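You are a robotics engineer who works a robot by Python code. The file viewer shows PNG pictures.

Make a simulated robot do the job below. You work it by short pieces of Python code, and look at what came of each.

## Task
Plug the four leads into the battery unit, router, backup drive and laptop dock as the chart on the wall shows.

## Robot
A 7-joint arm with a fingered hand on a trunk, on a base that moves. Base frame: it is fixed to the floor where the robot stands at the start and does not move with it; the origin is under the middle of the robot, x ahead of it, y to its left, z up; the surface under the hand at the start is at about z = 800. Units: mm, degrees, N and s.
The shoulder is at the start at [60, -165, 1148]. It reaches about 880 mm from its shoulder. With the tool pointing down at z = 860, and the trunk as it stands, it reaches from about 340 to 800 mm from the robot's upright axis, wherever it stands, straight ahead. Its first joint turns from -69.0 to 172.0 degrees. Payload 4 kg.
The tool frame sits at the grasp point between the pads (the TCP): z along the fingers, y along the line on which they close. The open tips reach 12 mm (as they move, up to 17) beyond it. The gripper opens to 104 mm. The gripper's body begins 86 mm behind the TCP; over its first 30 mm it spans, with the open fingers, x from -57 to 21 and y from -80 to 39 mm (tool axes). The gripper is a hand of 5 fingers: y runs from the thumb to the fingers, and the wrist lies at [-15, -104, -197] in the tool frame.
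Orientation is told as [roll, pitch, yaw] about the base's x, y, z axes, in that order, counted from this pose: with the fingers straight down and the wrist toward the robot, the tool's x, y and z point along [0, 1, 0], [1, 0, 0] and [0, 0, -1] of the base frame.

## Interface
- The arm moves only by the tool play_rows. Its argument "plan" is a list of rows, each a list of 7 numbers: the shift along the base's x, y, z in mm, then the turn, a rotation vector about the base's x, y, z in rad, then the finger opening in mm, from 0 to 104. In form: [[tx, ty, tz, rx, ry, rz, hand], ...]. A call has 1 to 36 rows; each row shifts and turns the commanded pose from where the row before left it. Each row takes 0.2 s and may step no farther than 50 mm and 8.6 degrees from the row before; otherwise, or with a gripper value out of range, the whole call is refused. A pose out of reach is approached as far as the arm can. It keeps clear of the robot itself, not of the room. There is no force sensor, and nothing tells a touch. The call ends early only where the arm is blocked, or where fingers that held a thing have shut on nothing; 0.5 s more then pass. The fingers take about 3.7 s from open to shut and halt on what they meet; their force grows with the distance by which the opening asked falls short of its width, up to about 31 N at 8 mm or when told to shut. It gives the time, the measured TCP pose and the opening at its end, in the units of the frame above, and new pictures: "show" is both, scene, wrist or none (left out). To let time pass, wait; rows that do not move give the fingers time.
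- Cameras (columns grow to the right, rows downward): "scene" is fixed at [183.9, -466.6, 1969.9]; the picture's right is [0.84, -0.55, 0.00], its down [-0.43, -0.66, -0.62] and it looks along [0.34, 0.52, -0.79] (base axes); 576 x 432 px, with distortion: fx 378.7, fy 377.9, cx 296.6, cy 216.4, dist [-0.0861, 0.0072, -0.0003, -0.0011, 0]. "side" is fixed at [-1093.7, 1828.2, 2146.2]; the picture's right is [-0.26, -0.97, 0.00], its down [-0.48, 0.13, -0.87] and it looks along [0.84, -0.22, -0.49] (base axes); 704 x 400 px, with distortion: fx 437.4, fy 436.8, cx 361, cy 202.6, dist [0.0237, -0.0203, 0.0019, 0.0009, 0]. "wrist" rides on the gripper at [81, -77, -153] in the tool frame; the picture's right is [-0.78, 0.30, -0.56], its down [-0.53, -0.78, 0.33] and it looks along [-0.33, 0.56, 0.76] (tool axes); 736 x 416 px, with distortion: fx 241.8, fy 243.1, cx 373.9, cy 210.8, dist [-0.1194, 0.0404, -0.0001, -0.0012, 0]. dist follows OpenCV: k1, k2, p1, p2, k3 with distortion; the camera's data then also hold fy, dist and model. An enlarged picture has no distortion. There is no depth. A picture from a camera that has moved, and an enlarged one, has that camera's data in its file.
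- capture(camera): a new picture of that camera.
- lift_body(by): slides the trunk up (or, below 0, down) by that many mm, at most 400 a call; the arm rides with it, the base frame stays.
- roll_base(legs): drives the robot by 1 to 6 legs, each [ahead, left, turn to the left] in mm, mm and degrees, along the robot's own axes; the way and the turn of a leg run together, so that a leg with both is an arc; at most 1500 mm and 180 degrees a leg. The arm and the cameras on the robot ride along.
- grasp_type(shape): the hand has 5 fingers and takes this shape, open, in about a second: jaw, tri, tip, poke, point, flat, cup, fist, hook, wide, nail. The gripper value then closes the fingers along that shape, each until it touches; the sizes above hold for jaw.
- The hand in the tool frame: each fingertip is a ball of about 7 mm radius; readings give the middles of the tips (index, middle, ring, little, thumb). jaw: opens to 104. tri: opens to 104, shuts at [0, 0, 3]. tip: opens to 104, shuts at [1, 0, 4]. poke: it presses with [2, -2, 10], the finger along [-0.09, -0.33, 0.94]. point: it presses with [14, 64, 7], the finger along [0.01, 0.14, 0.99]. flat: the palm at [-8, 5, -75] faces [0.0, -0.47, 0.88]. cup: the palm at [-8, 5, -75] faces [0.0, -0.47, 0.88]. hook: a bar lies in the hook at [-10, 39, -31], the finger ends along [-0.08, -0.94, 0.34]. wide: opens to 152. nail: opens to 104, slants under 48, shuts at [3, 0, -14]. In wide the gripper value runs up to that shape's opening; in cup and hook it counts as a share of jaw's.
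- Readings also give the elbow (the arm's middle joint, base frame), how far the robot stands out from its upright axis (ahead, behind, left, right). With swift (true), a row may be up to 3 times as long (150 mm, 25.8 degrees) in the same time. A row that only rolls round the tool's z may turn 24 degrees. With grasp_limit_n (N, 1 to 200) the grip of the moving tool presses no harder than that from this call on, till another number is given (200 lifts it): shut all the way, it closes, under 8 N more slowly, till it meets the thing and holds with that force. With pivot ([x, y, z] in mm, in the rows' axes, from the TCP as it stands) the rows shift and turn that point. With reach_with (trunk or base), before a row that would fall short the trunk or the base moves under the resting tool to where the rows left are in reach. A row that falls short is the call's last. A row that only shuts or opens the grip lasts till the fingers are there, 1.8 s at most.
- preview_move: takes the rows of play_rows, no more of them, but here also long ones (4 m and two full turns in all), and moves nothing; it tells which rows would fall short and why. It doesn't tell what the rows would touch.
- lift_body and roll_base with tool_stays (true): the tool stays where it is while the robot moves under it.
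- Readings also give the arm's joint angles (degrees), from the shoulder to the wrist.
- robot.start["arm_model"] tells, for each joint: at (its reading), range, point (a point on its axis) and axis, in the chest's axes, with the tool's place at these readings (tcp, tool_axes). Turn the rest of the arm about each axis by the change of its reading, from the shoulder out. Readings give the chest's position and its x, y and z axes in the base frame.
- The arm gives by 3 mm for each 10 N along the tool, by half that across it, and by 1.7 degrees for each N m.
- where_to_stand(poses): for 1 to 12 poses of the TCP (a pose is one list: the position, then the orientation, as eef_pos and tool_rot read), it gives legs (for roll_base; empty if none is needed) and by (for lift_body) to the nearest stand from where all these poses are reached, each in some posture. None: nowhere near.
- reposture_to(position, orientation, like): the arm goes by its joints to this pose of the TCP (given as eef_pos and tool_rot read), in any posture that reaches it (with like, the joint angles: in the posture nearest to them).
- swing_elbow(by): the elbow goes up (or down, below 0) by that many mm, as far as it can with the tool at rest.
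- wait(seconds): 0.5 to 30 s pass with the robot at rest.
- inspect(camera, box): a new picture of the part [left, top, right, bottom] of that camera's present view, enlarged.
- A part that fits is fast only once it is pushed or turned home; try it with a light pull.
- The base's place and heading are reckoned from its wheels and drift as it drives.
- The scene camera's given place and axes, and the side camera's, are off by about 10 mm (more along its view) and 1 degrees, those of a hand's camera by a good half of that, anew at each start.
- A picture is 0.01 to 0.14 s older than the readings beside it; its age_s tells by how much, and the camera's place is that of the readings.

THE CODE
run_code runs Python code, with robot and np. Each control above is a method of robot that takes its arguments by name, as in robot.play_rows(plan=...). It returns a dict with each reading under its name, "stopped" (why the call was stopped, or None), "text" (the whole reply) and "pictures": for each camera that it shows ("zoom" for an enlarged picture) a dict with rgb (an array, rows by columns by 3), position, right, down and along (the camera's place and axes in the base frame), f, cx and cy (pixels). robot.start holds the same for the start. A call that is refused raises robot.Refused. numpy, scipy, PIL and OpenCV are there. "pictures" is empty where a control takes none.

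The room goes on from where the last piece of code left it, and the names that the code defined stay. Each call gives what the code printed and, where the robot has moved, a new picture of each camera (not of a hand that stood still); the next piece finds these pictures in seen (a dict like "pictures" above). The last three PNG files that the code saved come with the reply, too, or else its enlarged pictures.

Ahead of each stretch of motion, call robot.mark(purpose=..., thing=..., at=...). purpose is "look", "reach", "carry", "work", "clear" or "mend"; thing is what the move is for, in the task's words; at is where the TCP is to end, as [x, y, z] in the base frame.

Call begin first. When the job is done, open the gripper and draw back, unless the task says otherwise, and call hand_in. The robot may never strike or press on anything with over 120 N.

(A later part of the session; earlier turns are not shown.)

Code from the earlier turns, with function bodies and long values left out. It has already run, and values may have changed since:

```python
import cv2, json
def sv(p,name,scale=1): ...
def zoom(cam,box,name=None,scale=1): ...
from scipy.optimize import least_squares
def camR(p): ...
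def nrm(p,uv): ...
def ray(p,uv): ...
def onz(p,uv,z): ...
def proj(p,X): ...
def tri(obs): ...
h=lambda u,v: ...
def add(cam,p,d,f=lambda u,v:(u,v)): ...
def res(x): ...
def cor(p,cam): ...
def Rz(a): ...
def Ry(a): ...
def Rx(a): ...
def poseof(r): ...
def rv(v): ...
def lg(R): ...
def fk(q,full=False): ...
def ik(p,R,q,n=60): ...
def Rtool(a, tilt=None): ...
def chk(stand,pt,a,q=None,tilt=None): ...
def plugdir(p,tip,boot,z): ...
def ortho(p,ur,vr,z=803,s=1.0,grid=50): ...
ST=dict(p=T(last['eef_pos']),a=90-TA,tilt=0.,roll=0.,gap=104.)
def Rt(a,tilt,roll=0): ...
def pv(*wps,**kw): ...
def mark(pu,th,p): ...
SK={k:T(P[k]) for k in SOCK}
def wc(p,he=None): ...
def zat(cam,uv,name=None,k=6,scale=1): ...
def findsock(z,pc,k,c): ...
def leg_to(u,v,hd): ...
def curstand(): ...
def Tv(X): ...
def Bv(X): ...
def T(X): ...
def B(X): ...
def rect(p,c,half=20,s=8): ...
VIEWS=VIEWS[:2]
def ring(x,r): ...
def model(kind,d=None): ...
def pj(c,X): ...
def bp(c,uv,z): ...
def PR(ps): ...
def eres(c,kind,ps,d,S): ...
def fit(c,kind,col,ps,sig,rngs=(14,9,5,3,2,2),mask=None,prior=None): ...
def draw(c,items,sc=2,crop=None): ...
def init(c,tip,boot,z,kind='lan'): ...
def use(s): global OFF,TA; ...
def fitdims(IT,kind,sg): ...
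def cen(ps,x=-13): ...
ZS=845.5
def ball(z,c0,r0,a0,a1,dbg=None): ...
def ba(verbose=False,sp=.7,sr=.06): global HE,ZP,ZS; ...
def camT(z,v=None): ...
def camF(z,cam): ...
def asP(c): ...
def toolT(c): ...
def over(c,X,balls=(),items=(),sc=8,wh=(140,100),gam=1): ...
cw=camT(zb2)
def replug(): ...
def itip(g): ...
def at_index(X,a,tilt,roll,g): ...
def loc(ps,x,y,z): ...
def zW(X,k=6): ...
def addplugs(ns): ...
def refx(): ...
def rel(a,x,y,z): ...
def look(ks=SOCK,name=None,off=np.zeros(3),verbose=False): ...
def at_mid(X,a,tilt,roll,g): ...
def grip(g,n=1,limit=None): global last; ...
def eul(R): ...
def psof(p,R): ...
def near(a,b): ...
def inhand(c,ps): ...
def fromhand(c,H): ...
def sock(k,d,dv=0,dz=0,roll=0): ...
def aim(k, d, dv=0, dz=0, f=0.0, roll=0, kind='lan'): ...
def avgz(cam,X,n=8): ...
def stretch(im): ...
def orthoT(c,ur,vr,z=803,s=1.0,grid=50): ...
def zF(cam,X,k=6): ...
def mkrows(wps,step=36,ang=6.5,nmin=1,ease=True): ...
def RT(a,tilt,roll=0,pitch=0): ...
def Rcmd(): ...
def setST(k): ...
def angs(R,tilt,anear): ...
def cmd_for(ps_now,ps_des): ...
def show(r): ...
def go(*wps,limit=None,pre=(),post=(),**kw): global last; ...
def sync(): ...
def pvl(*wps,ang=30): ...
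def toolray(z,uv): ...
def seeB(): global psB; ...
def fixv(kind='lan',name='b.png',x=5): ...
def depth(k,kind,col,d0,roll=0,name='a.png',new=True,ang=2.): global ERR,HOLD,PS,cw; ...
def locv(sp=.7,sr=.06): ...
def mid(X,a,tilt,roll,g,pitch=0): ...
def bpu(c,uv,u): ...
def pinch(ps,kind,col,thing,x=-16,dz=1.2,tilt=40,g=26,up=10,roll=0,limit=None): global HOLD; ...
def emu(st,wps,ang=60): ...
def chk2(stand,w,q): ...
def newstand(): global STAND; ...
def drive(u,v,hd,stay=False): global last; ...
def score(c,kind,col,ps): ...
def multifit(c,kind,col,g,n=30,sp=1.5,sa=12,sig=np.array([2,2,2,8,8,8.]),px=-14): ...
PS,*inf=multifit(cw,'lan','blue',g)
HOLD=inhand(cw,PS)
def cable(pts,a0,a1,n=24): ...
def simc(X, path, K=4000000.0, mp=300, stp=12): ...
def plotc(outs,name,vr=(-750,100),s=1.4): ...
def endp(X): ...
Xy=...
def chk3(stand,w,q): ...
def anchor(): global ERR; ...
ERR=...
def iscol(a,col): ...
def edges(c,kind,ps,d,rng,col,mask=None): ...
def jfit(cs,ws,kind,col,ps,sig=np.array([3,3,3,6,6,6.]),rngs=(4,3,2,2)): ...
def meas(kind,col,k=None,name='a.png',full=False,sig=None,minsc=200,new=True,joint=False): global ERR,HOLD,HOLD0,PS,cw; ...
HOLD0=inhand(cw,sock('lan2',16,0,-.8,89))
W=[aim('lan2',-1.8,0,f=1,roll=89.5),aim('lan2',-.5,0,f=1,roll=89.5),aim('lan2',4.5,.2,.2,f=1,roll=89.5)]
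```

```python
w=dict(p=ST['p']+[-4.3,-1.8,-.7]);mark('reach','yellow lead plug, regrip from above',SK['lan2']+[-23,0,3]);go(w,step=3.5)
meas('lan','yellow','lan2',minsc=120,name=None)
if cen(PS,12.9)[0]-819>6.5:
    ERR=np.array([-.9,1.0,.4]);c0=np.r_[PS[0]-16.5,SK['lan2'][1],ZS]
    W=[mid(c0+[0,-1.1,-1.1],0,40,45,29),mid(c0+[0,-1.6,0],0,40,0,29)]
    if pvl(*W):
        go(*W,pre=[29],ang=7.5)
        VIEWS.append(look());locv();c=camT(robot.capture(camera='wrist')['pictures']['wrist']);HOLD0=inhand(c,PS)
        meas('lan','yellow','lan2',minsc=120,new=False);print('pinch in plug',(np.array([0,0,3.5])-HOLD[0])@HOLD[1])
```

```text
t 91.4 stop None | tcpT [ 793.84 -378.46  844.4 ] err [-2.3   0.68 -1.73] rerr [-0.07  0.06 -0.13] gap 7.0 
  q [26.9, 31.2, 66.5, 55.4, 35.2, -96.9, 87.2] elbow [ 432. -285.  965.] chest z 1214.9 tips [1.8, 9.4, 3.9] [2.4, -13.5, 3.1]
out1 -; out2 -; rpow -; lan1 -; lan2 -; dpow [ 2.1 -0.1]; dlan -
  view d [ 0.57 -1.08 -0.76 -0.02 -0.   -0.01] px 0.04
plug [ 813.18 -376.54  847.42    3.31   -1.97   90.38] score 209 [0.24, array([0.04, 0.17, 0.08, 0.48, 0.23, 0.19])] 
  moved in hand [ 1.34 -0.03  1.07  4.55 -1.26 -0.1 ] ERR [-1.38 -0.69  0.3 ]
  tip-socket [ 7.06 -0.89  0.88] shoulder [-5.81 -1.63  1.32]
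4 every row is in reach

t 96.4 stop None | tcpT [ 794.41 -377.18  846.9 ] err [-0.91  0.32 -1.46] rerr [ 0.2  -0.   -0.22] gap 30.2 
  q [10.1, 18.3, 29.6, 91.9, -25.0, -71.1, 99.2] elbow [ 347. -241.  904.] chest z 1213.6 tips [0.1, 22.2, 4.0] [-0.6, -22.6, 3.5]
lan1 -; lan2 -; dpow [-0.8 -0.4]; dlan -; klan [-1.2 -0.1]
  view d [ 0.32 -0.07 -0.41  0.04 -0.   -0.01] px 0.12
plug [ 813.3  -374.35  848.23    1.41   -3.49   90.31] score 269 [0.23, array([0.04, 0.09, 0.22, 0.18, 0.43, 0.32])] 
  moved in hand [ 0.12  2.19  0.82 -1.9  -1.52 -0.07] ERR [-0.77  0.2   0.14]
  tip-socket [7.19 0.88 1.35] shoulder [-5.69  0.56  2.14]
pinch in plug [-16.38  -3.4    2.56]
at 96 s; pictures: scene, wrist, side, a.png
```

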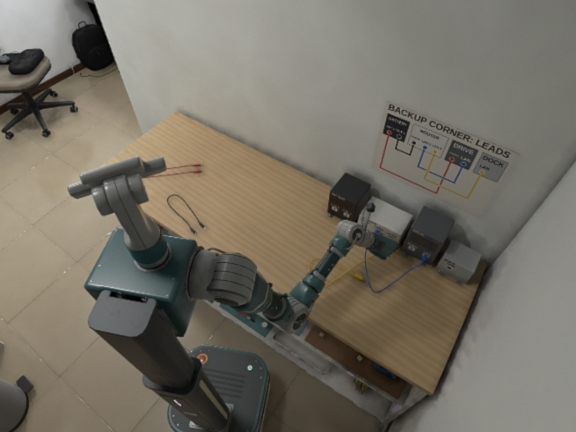

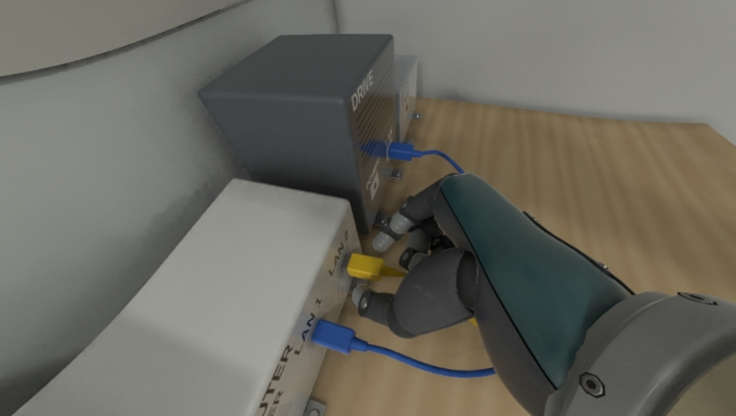

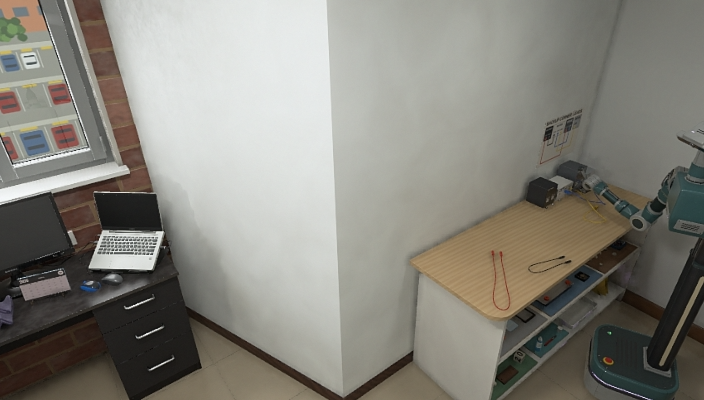

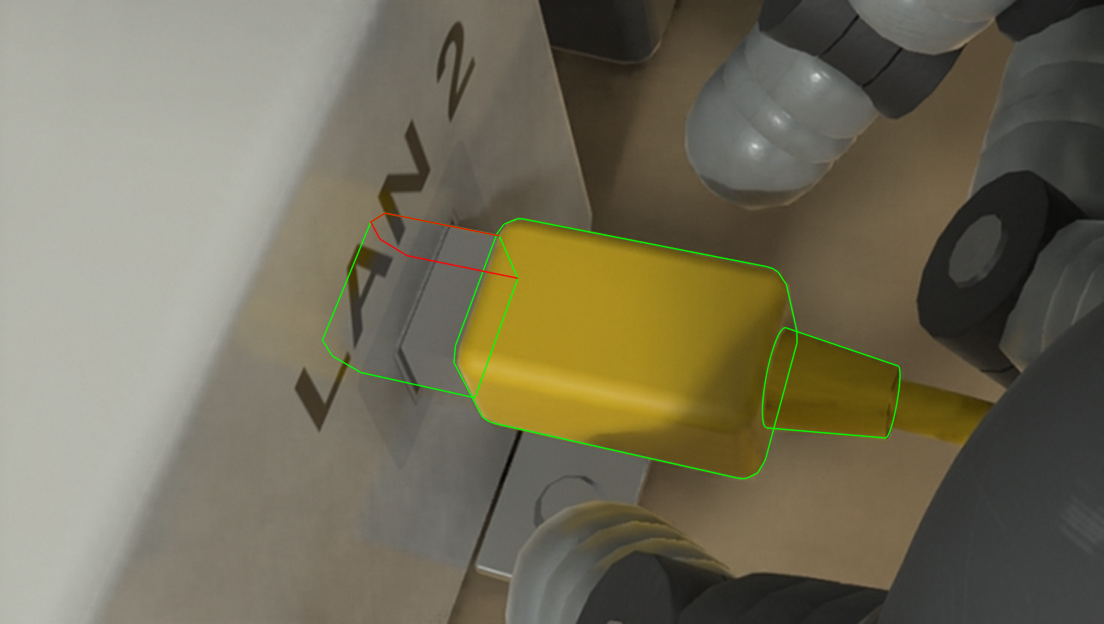

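```python
mark('reach','yellow lead plug, regrip from above',ST['p']+[0,.8,.5])
go(dict(p=ST['p']+[0,.8,.5],gap=25),post=[0,0],limit=21)
VIEWS.append(look());locv();c=camT(robot.capture(camera='wrist')['pictures']['wrist']);HOLD0=inhand(c,sock('lan2',5.5,0,0,90))
meas('lan','yellow','lan2',minsc=120,new=False,name=None)
depth('lan2','lan','yellow',5.5,roll=90,new=False,name='c.png');print('pinch in plug',(np.array([0,0,3.5])-HOLD[0])@HOLD[1])
W=[dict(p=ST['p']+[-4,0,.8]),dict(p=ST['p']+[-11,0,.8]),dict(p=ST['p']+[-22,0,1.5])]
mark('carry','yellow lead plug to dock LAN',SK['klan']+[-35,0,3]);go(*W,step=3.5)
meas('lan','yellow','lan2',joint=False);fixv()
```

```text
t 98.5 stop None | tcpT [ 794.9  -376.09  847.1 ] err [-0.42  0.62 -1.76] rerr [ 0.2  -0.   -0.22] gap 13.9 
  q [10.2, 18.4, 29.6, 91.8, -24.9, -71.1, 99.2] elbow [ 347. -240.  903.] chest z 1213.6 tips [0.5, 11.7, 2.7] [-0.6, -12.0, 1.6]
lan1 -; lan2 -; dpow [-1.7 -1.3]; dlan -; klan [-1.7 -0.5]
  view d [ 0.51  0.55  0.01  0.02 -0.01 -0.05] px 0.26
plug [ 813.46 -375.17  847.9     4.48   -3.2    89.68] score 211 [0.17, array([0.04, 0.08, 0.2 , 0.21, 0.51, 0.31])] 
  moved in hand [-0.03 -0.26  1.8   4.48 -3.2  -0.32] ERR [ 0.04 -0.99 -0.39]
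  tip-socket [7.31 0.74 1.08] shoulder [-5.53 -0.26  1.8 ]
lan2 shoulder [-5.31 -0.69  0.38] angles [ 4.53 -3.85 90.39] [153, 0.26] ERR [ 0.04 -0.99 -0.39] pinch x -16.4
pinch in plug [-16.09  -1.76   0.82]
t 100.4 stop None | tcpT [ 770.79 -376.36  849.8 ] err [-2.54  0.35 -0.56] rerr [ 0.3  -0.   -0.22] gap 13.4 
  q [6.5, 17.4, 30.2, 96.8, -24.0, -72.7, 99.0] elbow [ 325. -245.  899.] chest z 1213.8 tips [0.5, 11.7, 2.7] [0.9, -11.7, 2.3]
lan1 -; lan2 [-0.6 -0.7]; dpow [-0.9 -0.6]; dlan -; klan [-1.3 -0.5]
  view d [ 0.34  0.32 -0.09  0.01 -0.01 -0.02] px 0.15
plug [ 791.31 -374.96  850.07    1.25   -3.48   90.82] score 296 [0.24, array([0.04, 0.06, 0.14, 0.13, 0.29, 0.17])] 
  moved in hand [ 0.25 -0.4   1.85 -3.25  0.49  0.39] ERR [-0.57  0.06 -0.11]
  tip-socket [-14.8    0.23   3.19] shoulder [-27.68  -0.05   3.97]
at 100 s; pictures: scene, wrist, side, c.png, a.png, b.png
```

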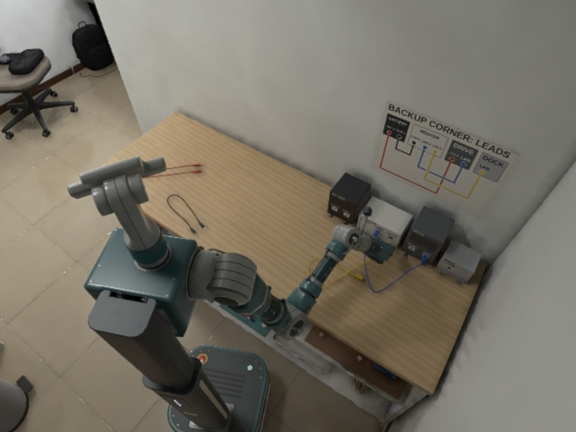

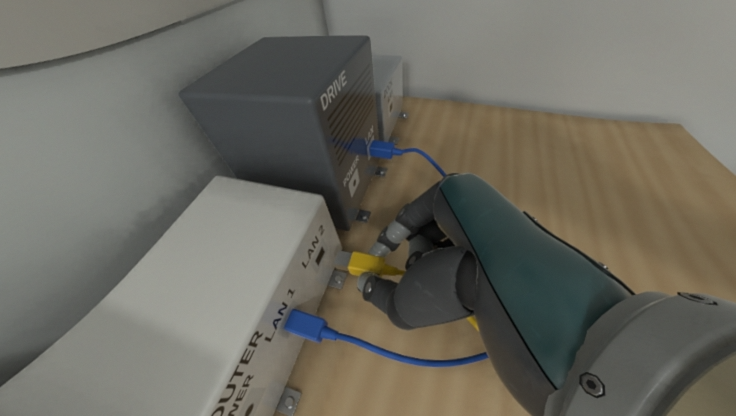

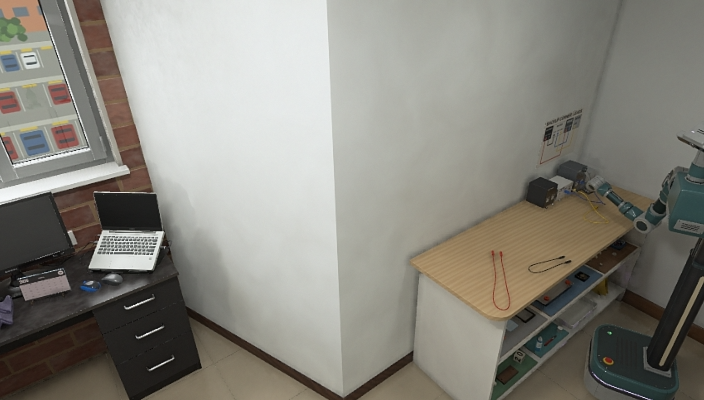

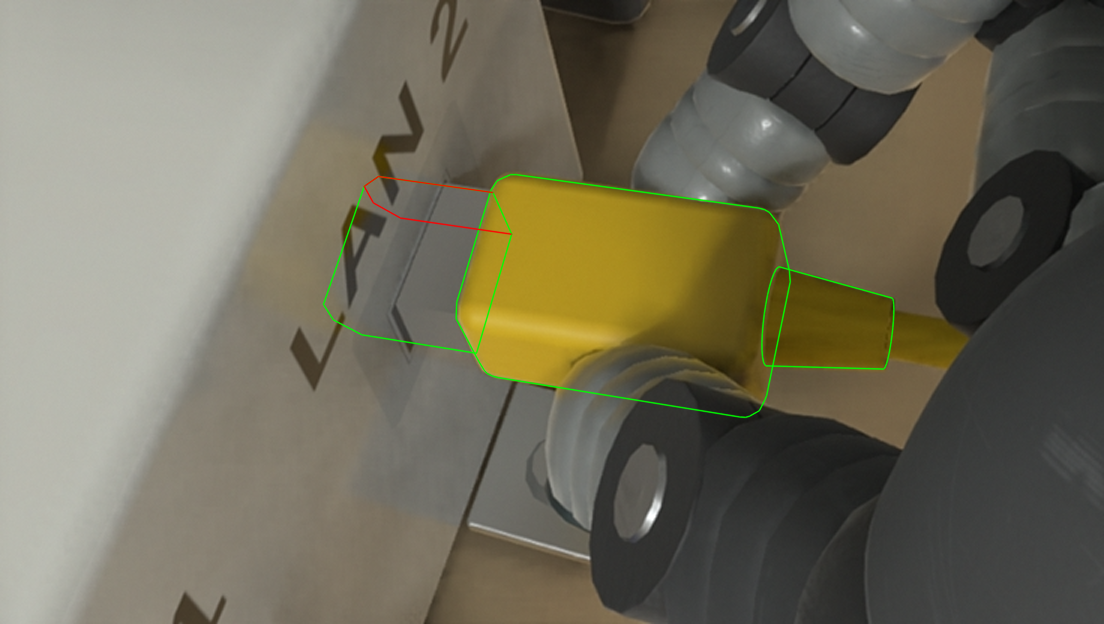

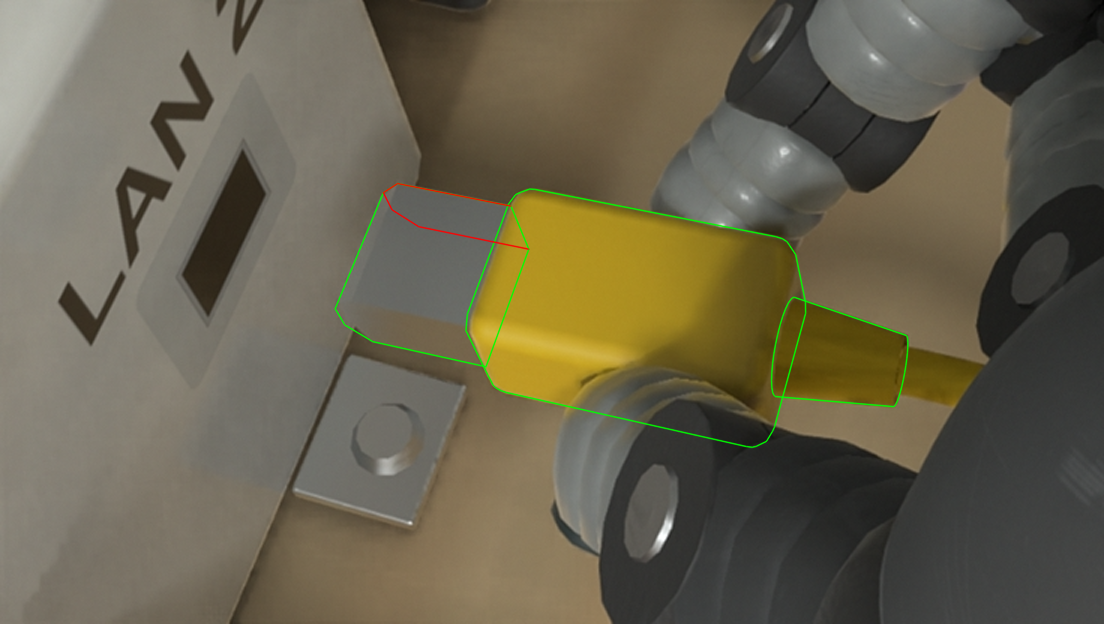

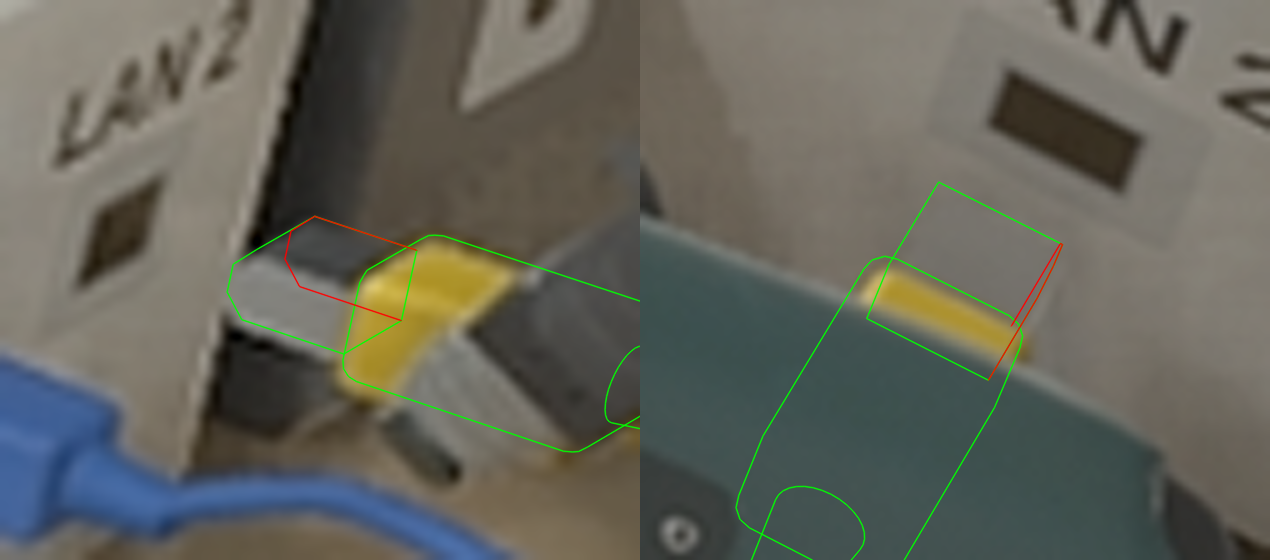

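```python
base=[(590,-372,-74),(660,-385,-42),(755,-381,-10),(813,-375,0),(791,-375,0)]
outs=[]
for K in (6e5,9e5):
  for nm,pth in [('direct',[(775,-480,0),(785,-600,0)]),('near',[(640,-450,-10),(640,-620,-10),(780,-603,0)]),('far right',[(740,-500,-20),(730,-680,-30),(780,-603,0)])]:
    o=simc(Xy[::-1],base+pth+[(819,-603,0)],K,250);print(K,nm,[endp(x) for x in o[4:]]);outs.append(o)
plotc(outs,'a.png')
sv(orthoT(zF('scene',[640,-330,803],3.2),(430,860),(-620,-20),s=1.6),'b.png')
sv(over(avgz('side',[600,-330,820],2),[620,-330,820],sc=3,wh=(420,260),gam=.8),'c.png')
```

```text
600000.0 direct [array([ 629., -365.,  -78.]), array([ 626., -366.,  -99.]), array([ 626., -366., -124.]), array([ 627., -366., -128.])]
600000.0 near [array([ 629., -365.,  -78.]), array([ 626., -367.,  -89.]), array([ 625., -368., -108.]), array([ 627., -369., -110.]), array([ 629., -370., -108.])]
600000.0 far right [array([ 629., -365.,  -78.]), array([ 626., -367.,  -95.]), array([ 626., -367., -127.]), array([ 628., -368., -127.]), array([ 629., -369., -126.])]
900000.0 direct [array([ 626., -368.,  -96.]), array([ 625., -369., -113.]), array([ 627., -369., -134.]), array([ 638., -377., -128.])]
900000.0 near [array([ 626., -368.,  -96.]), array([ 625., -369., -104.]), array([ 628., -372., -113.]), array([ 661., -377.,  -78.]), array([ 673., -374.,  -63.])]
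900000.0 far right [array([ 626., -368.,  -96.]), array([ 625., -369., -110.]), array([ 666., -386., -101.]), array([ 678., -388.,  -92.]), array([ 689., -389.,  -81.])]
at 100 s; pictures: a.png, b.png, c.png
```

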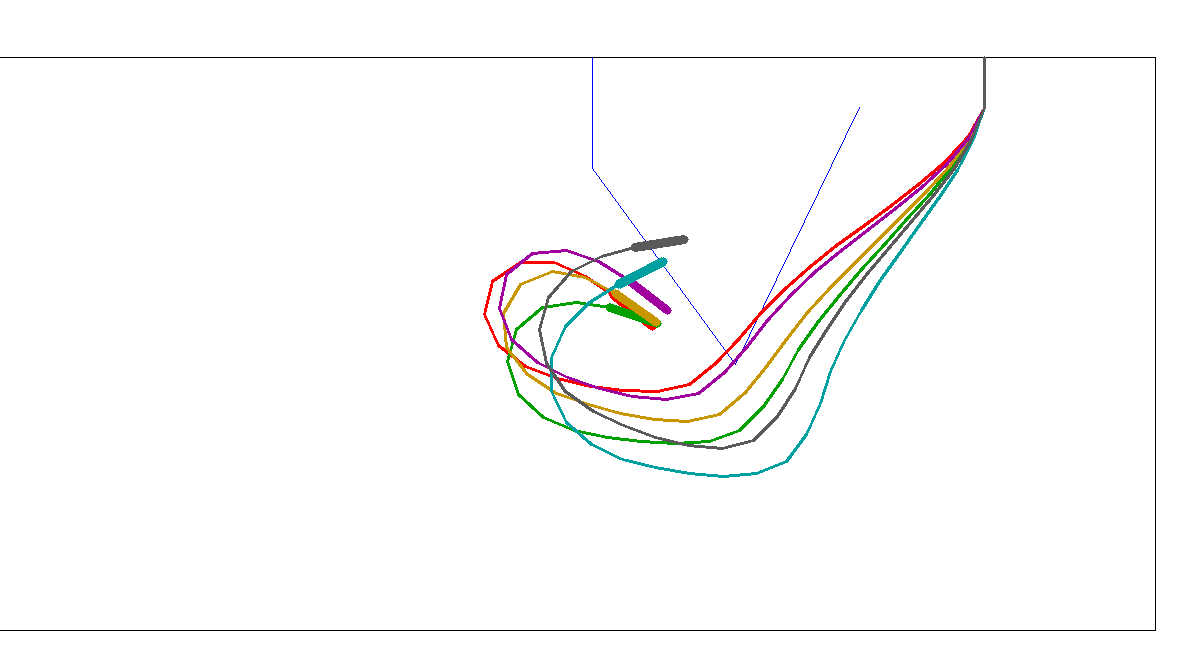

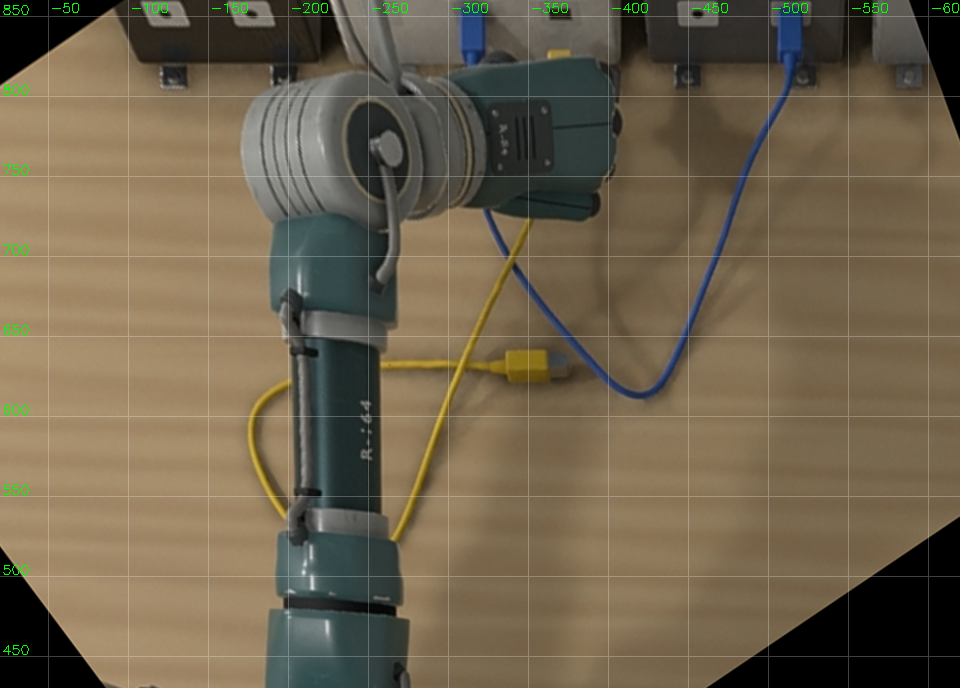

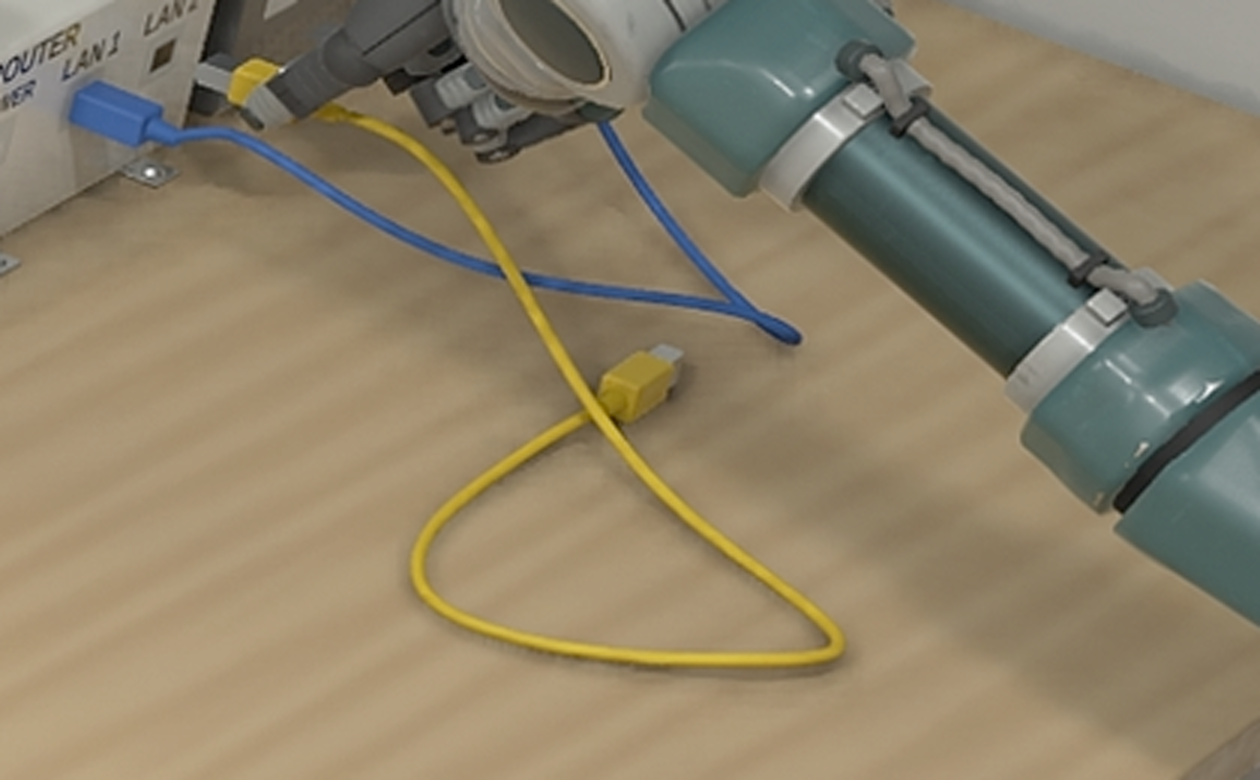

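```python
def debias(b):
    global PS,HOLD
    d=PS[:3]-cw['o'];PS=PS.copy();PS[:3]+=b*d/np.linalg.norm(d);HOLD=inhand(cw,PS)
debias(1.4)
W=[cmd_for(PS,np.r_[770,-385,885,0,0,90]),cmd_for(PS,np.r_[690,-470,890,-8,0,90]),cmd_for(PS,np.r_[675,-590,870,-10,0,90]),cmd_for(PS,np.r_[715,-615,856,-6,0,90])]
if pvl(*W,aim('klan',20,f=1,roll=90)):
    mark('carry','yellow lead plug to dock LAN',SK['klan']+[-35,0,3]);go(*W,step=30)
    sv(orthoT(zF('scene',[620,-430,803],3.2),(430,860),(-720,-120),s=1.8),'b.png')
    sv(over(avgz('side',[620,-400,820],2),[640,-400,820],sc=3,wh=(420,260),gam=.8),'c.png')
```

```text
5 every row is in reach

t 103.4 stop None | tcpT [ 694.61 -613.98  855.7 ] err [-1.96 -0.13 -0.7 ] rerr [ 0.16  0.08 -0.08] gap 13.5 
  q [-8.4, 29.9, 54.2, 85.6, -4.5, -56.7, 92.4] elbow [ 278. -347.  926.] chest z 1214.7 tips [0.8, 11.9, 3.3] [-0.3, -11.9, 2.1]
at 103 s; pictures: scene, wrist, side, b.png, c.png
```

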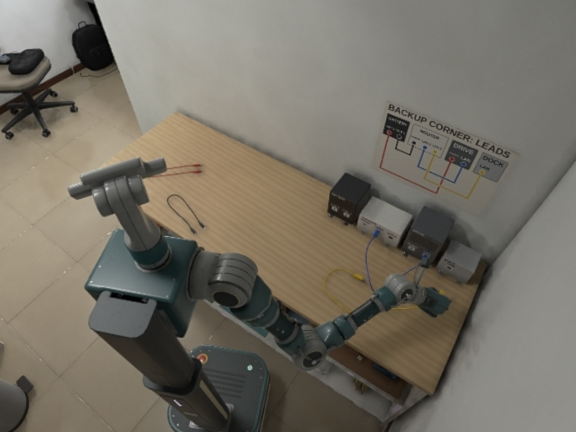

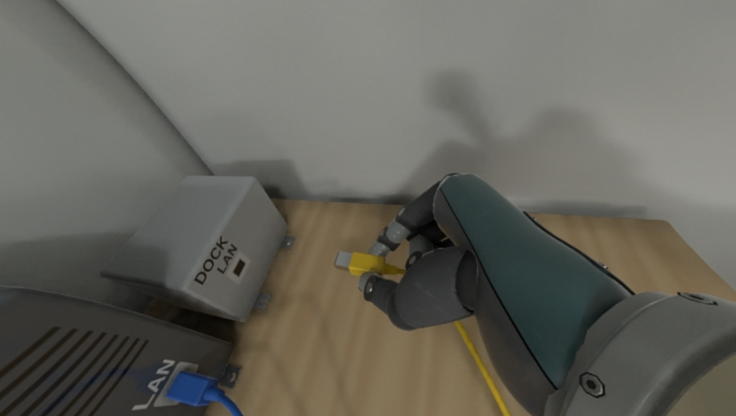

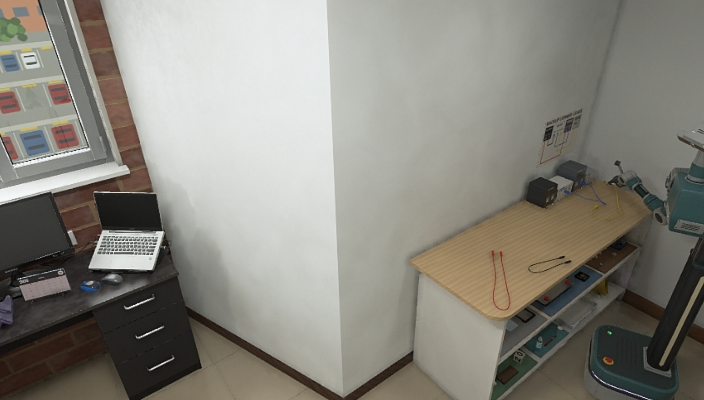

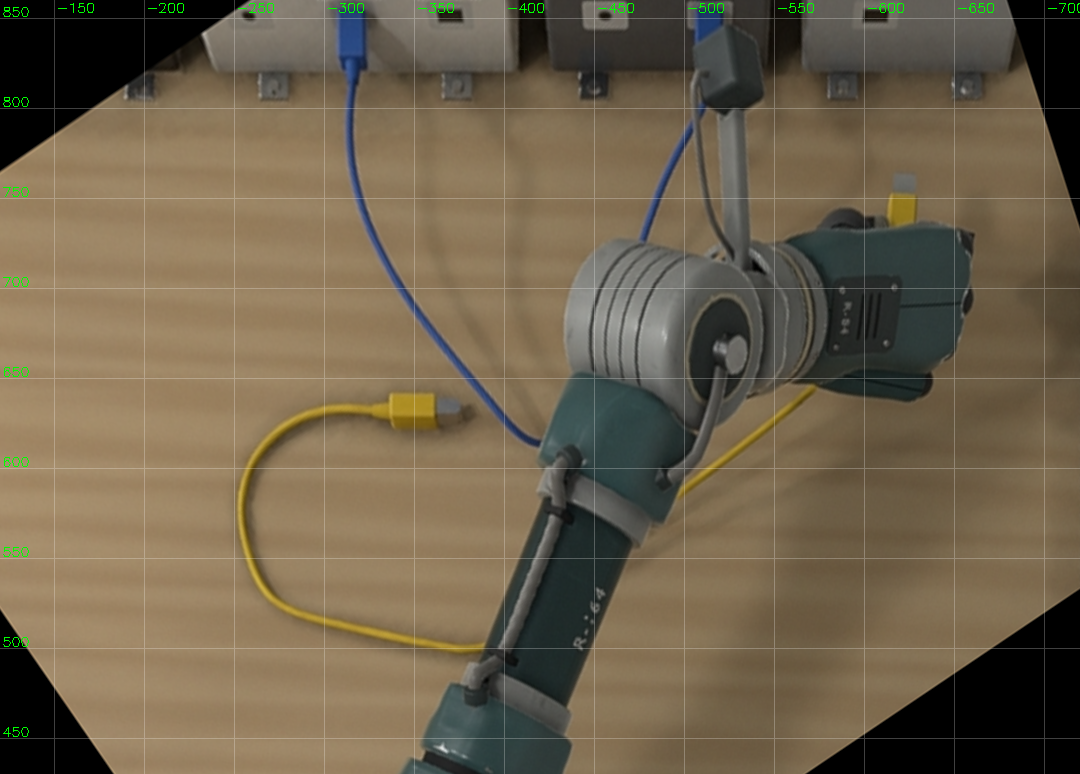

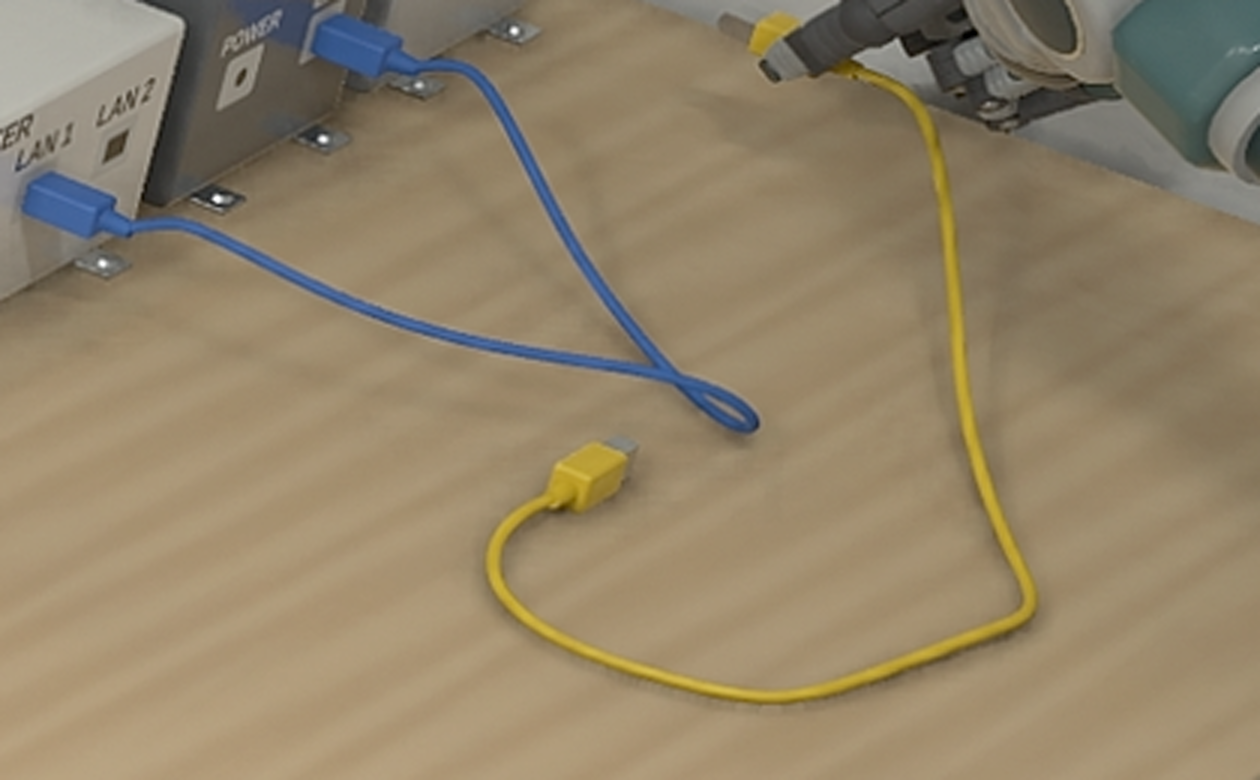

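```python
meas('lan','yellow','klan',name=None);debias(1.4)
W=[aim('klan',-22,-1,1,f=1,roll=90),aim('klan',-6,0,0,f=1,roll=90)]
mark('carry','yellow lead plug to dock LAN',W[-1]['p']);go(*W,step=18)
meas('lan','yellow','klan',full=True);debias(1.4);print(cen(PS,12.9)-SK['klan'])
def local(c,ks):
    ds=[]
    for k in ks:
        u2,im,mv,inf=findsock(None,asP(c),k,SK[k])
        if u2 is not None and mv>.75: ds.append(u2-pj(c,SK[k]));print(' ',k,ds[-1],inf[1])
    return ds
local(avgz('scene',SK['klan'],3),['klan']);local(avgz('side',SK['klan'],3),['klan'])
fixv(x=10)
```

```text
dlan -; klan [0.1 1.6]
  view d [-0.64  0.21 -0.65  0.01  0.03 -0.  ] px 0.03
plug [ 713.21 -615.47  857.96   -3.87    0.92   89.76] score 312 [0.25, array([0.04, 0.06, 0.13, 0.15, 0.32, 0.15])] 
  moved in hand [-0.63  0.35  0.39  2.07  1.01 -0.08] ERR [-1.73 -0.78  1.49]
  tip-socket [-92.92 -13.7   12.08] shoulder [-105.79  -12.83   11.87]
t 105.3 stop None | tcpT [ 783.27 -602.95  844.6 ] err [ 0.23 -1.23 -1.45] rerr [-0.03  0.07 -0.06] gap 13.5 
  q [4.5, 37.2, 44.1, 68.2, -6.9, -51.1, 92.7] elbow [ 351. -348.  955.] chest z 1214.5 tips [0.8, 11.9, 3.3] [-0.3, -11.9, 2.1]
dlan -; klan [-0.4  0.7]
cost 102.8 px 0.17 max 1.07 HE [ 0.29 -5.77  4.7   0.43 -0.18  0.13] [0.28 0.21 0.31 0.03 0.02 0.05] zs,zp [846.24 808.58] [0.2  0.33] stand [24.13 -5.77  1.4 ] last d [-0.31  0.3  -0.27  0.01  0.01 -0.  ]
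side [14.57 -0.1  23.3   0.16  0.75  0.03] 0.38478323752065285
scene [-4.14  4.01 -2.98 -0.07 -0.22 -0.15] 0.10421240541424004
plug [ 800.98 -602.02  846.62   -0.53   -1.36   90.03] score 282 [0.22, array([0.04, 0.06, 0.14, 0.14, 0.3 , 0.18])] 
  moved in hand [-0.72  1.03  2.09 -0.46 -1.49  0.08] ERR [-0.42 -1.17 -0.1 ]
  tip-socket [-5.13  0.59  0.07] shoulder [-18.03   0.71   0.38]
[-4.72  0.06 -1.15]
  klan [0.17 0.23] [12.62  8.66]
  klan [-0.05  0.31] [12.44  9.08]
at 105 s; pictures: scene, wrist, side, a.png, b.png
```

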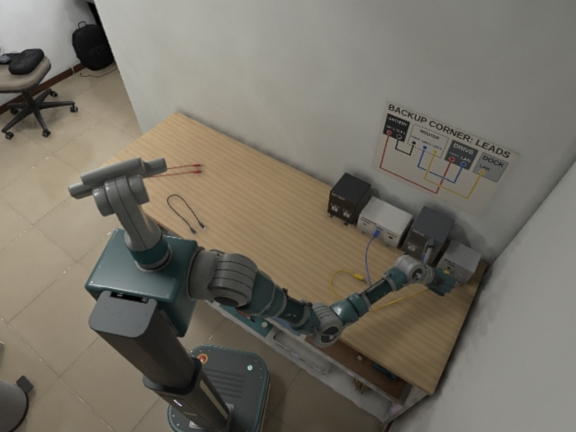

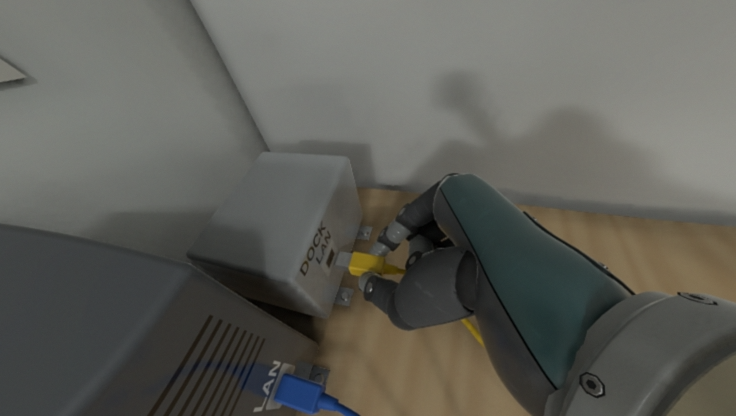

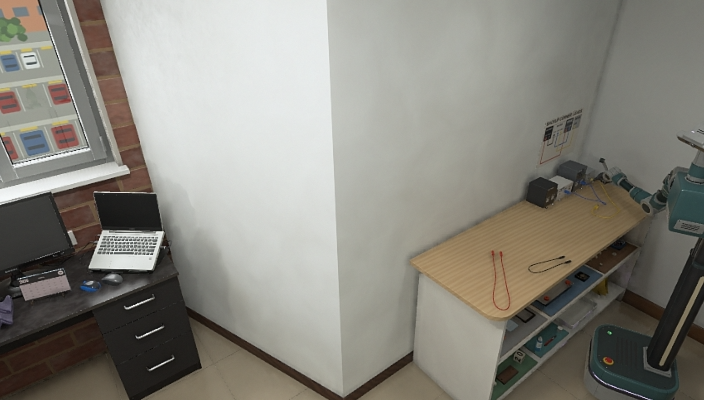

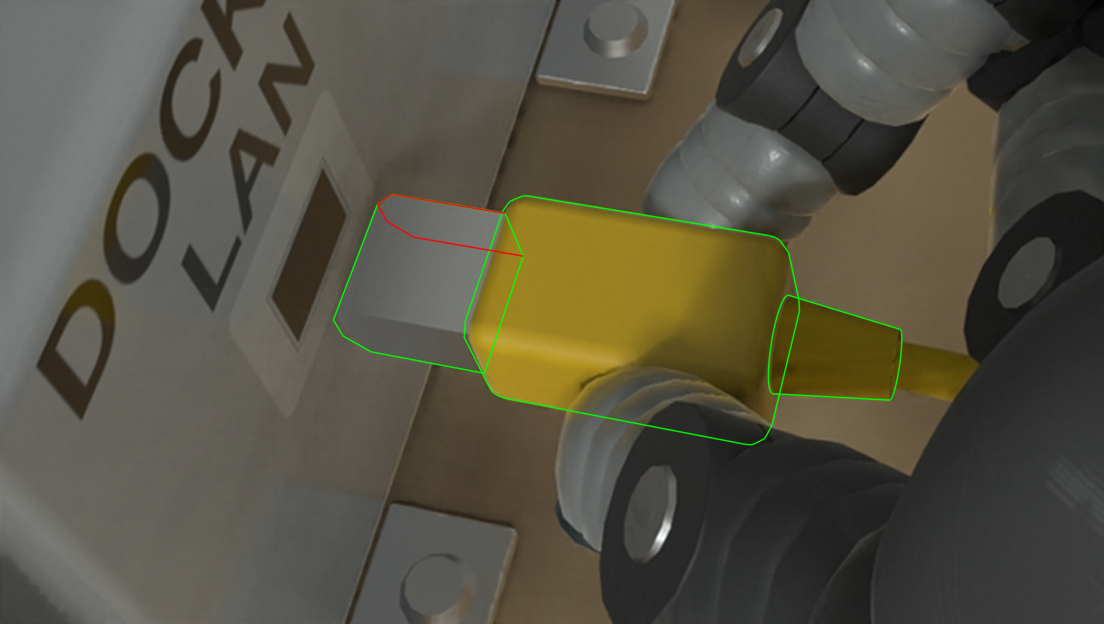

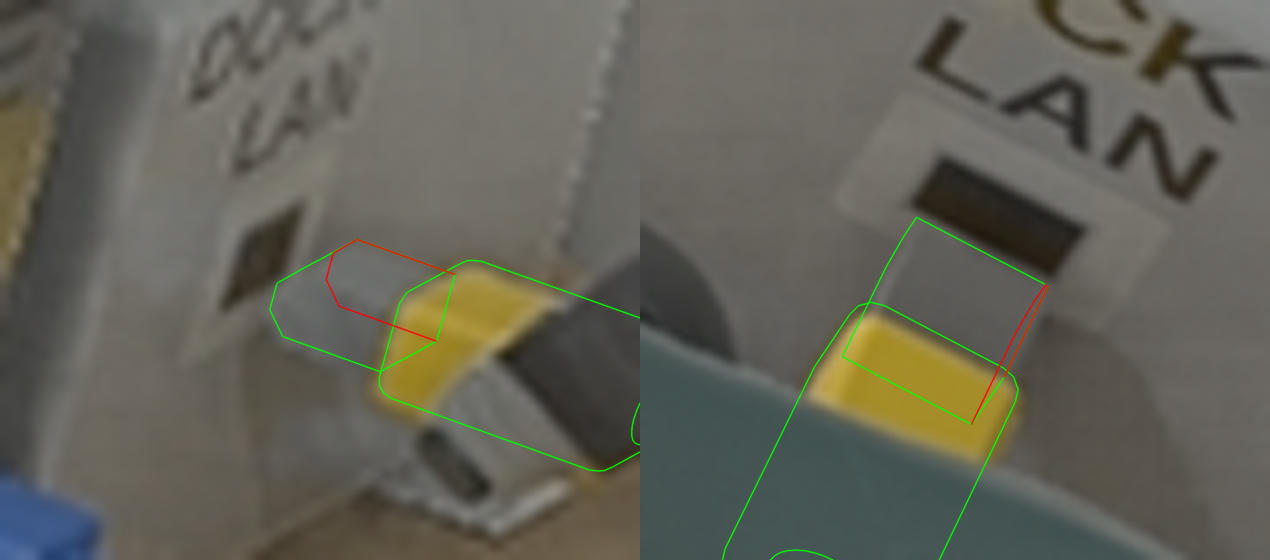

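```python
debias(.6)
W=[aim('klan',-2,0,f=1,roll=90),aim('klan',-.5,0,f=1,roll=90),aim('klan',4.5,0,-.3,f=1,roll=90)]
mark('work','yellow lead plug into dock LAN',W[-1]['p']+[9,0,0]);go(*W,step=2.4)
meas('lan','yellow','klan');debias(2);print(cen(PS,12.9)-SK['klan'])
if cen(PS,12.9)[0]-819>1.8:
    go(dict(p=ST['p']+[5,0,-1.0]),dict(p=ST['p']+[9,0,-1.3]),step=2.5,limit=24)
    meas('lan','yellow','klan',minsc=120);debias(2);print(cen(PS,12.9)-SK['klan'])
fixv()
```

```text
t 106.4 stop None | tcpT [ 789.91 -601.95  846.2 ] err [-2.43 -0.12 -0.47] rerr [ 0.12 -0.08 -0.17] gap 13.5 
  q [5.5, 37.3, 43.8, 66.8, -6.9, -49.2, 93.0] elbow [ 360. -349.  954.] chest z 1214.5 tips [0.8, 11.9, 3.3] [-0.3, -11.9, 2.1]
dlan -; klan -
plug [ 808.1  -602.4   847.62    0.06    0.39   89.92] score 235 [0.24, array([0.05, 0.07, 0.16, 0.24, 0.54, 0.2 ])] 
  moved in hand [-0.89  0.67  1.74  0.13  0.42 -0.17] ERR [-2.03 -1.48 -0.16]
  tip-socket [2.   0.35 1.46] shoulder [-10.9    0.34   1.37]
[ 2.63 -0.41 -0.28]
t 107.8 stop None | tcpT [ 795.3  -604.59  844.1 ] err [-6.03 -2.75 -1.27] rerr [ 0.32  0.01 -0.18] gap 12.8 
  q [7.2, 37.9, 43.0, 64.6, -7.6, -48.5, 93.2] elbow [ 365. -350.  956.] chest z 1214.2 tips [0.8, 11.9, 3.3] [-0.3, -11.3, 2.6]
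dlan -; klan -
plug [ 812.63 -604.13  846.5     3.23    2.5    89.98] score 207 [0.25, array([0.04, 0.08, 0.19, 0.24, 0.53, 0.32])] 
  moved in hand [-1.6   1.02  0.98  3.23  2.1  -0.05] ERR [-5.54 -3.44  0.77]
  tip-socket [ 6.49 -0.66  0.82] shoulder [-6.38 -1.39  0.25]
[ 7.11 -1.42 -0.93]
at 108 s; pictures: scene, wrist, side, a.png, b.png
```

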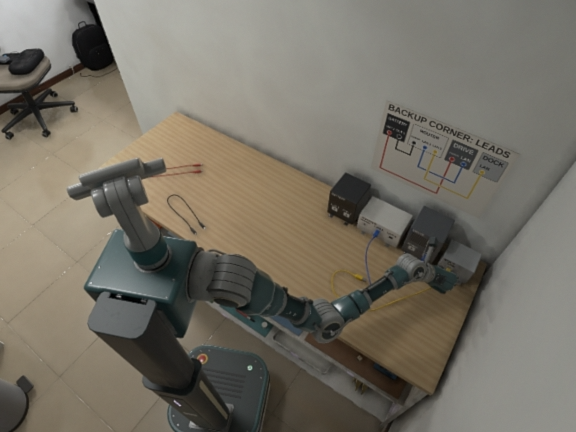

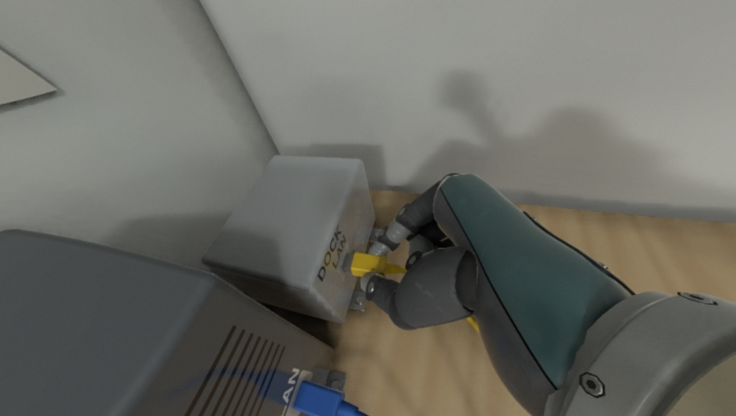

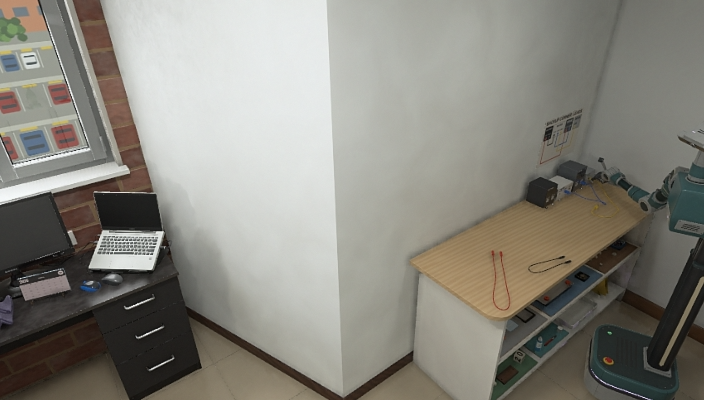

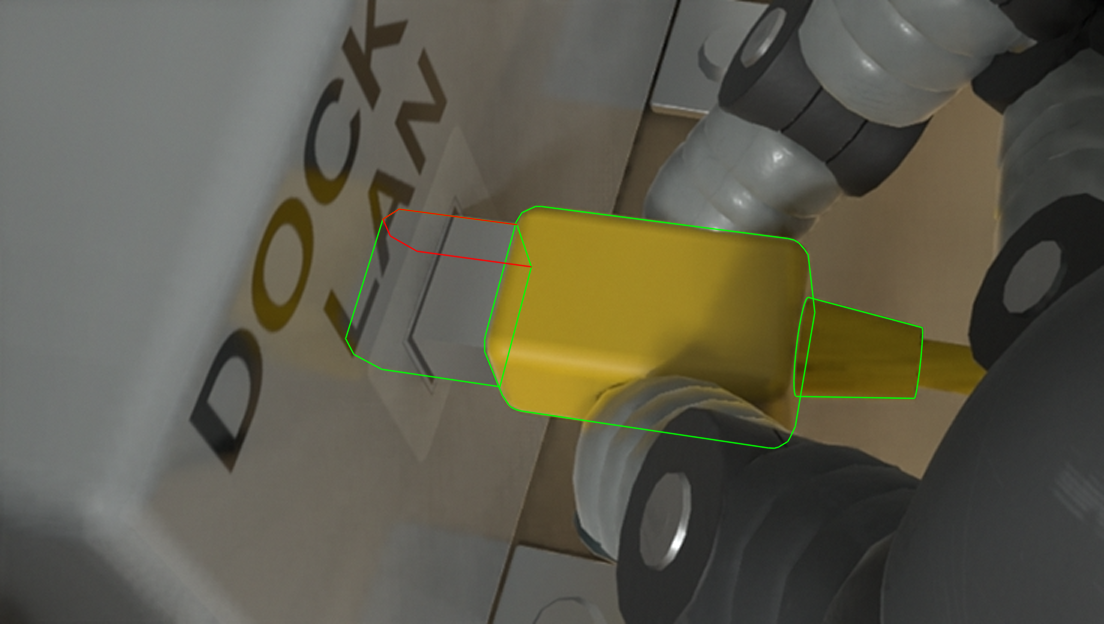

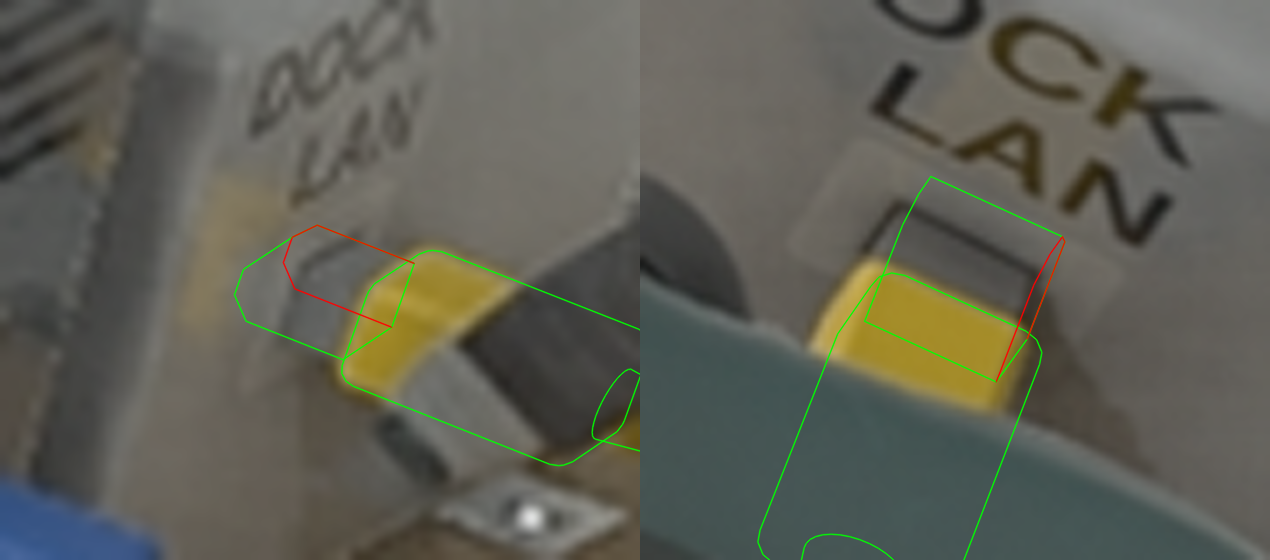

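```python
W=[dict(p=ST['p']+[2,1.0,.6]),dict(p=ST['p']+[8,1.0,.2])]
mark('work','yellow lead plug into dock LAN',W[-1]['p']);go(*W,step=2.2)
def depthF(k,kind,col,roll=0,d0=0):
    out=[]
    for cam in ('scene','side'):
        c=avgz(cam,SK[k]+[-10,0,0],3);ps,*inf=fit(c,kind,col,sock(k,d0,roll=roll),np.array([5,.05,.05,1,1,.05]),rngs=(6,4,3,2,2));out.append((cam,round(ps[0]-819,2),inf[0],inf[1],round(inf[2][0],2)))
    print(k,out)
depth('klan','lan','yellow',0,roll=90);depthF('klan','lan','yellow',90);fixv()
```

```text
t 109.1 stop None | tcpT [ 798.09 -603.75  847.4 ] err [-11.25  -2.92   1.83] rerr [ 0.23  0.21 -0.38] gap 12.9 
  q [8.5, 38.4, 42.4, 63.1, -8.1, -48.4, 93.2] elbow [ 372. -343.  959.] chest z 1214.8 tips [0.8, 11.9, 3.3] [-1.9, -10.6, 1.3]
dlan -; klan -
klan shoulder [-4.06 -0.23  0.12] angles [ 4.    0.12 90.01] [182, 0.24] ERR [-10.23  -3.     1.29] pinch x -13.8
klan [('scene', np.float64(-1.42), 8, 0.21, np.float64(4.67)), ('side', np.float64(-1.81), 12, 0.09, np.float64(0.84))]
at 109 s; pictures: scene, wrist, side, a.png, b.png
```

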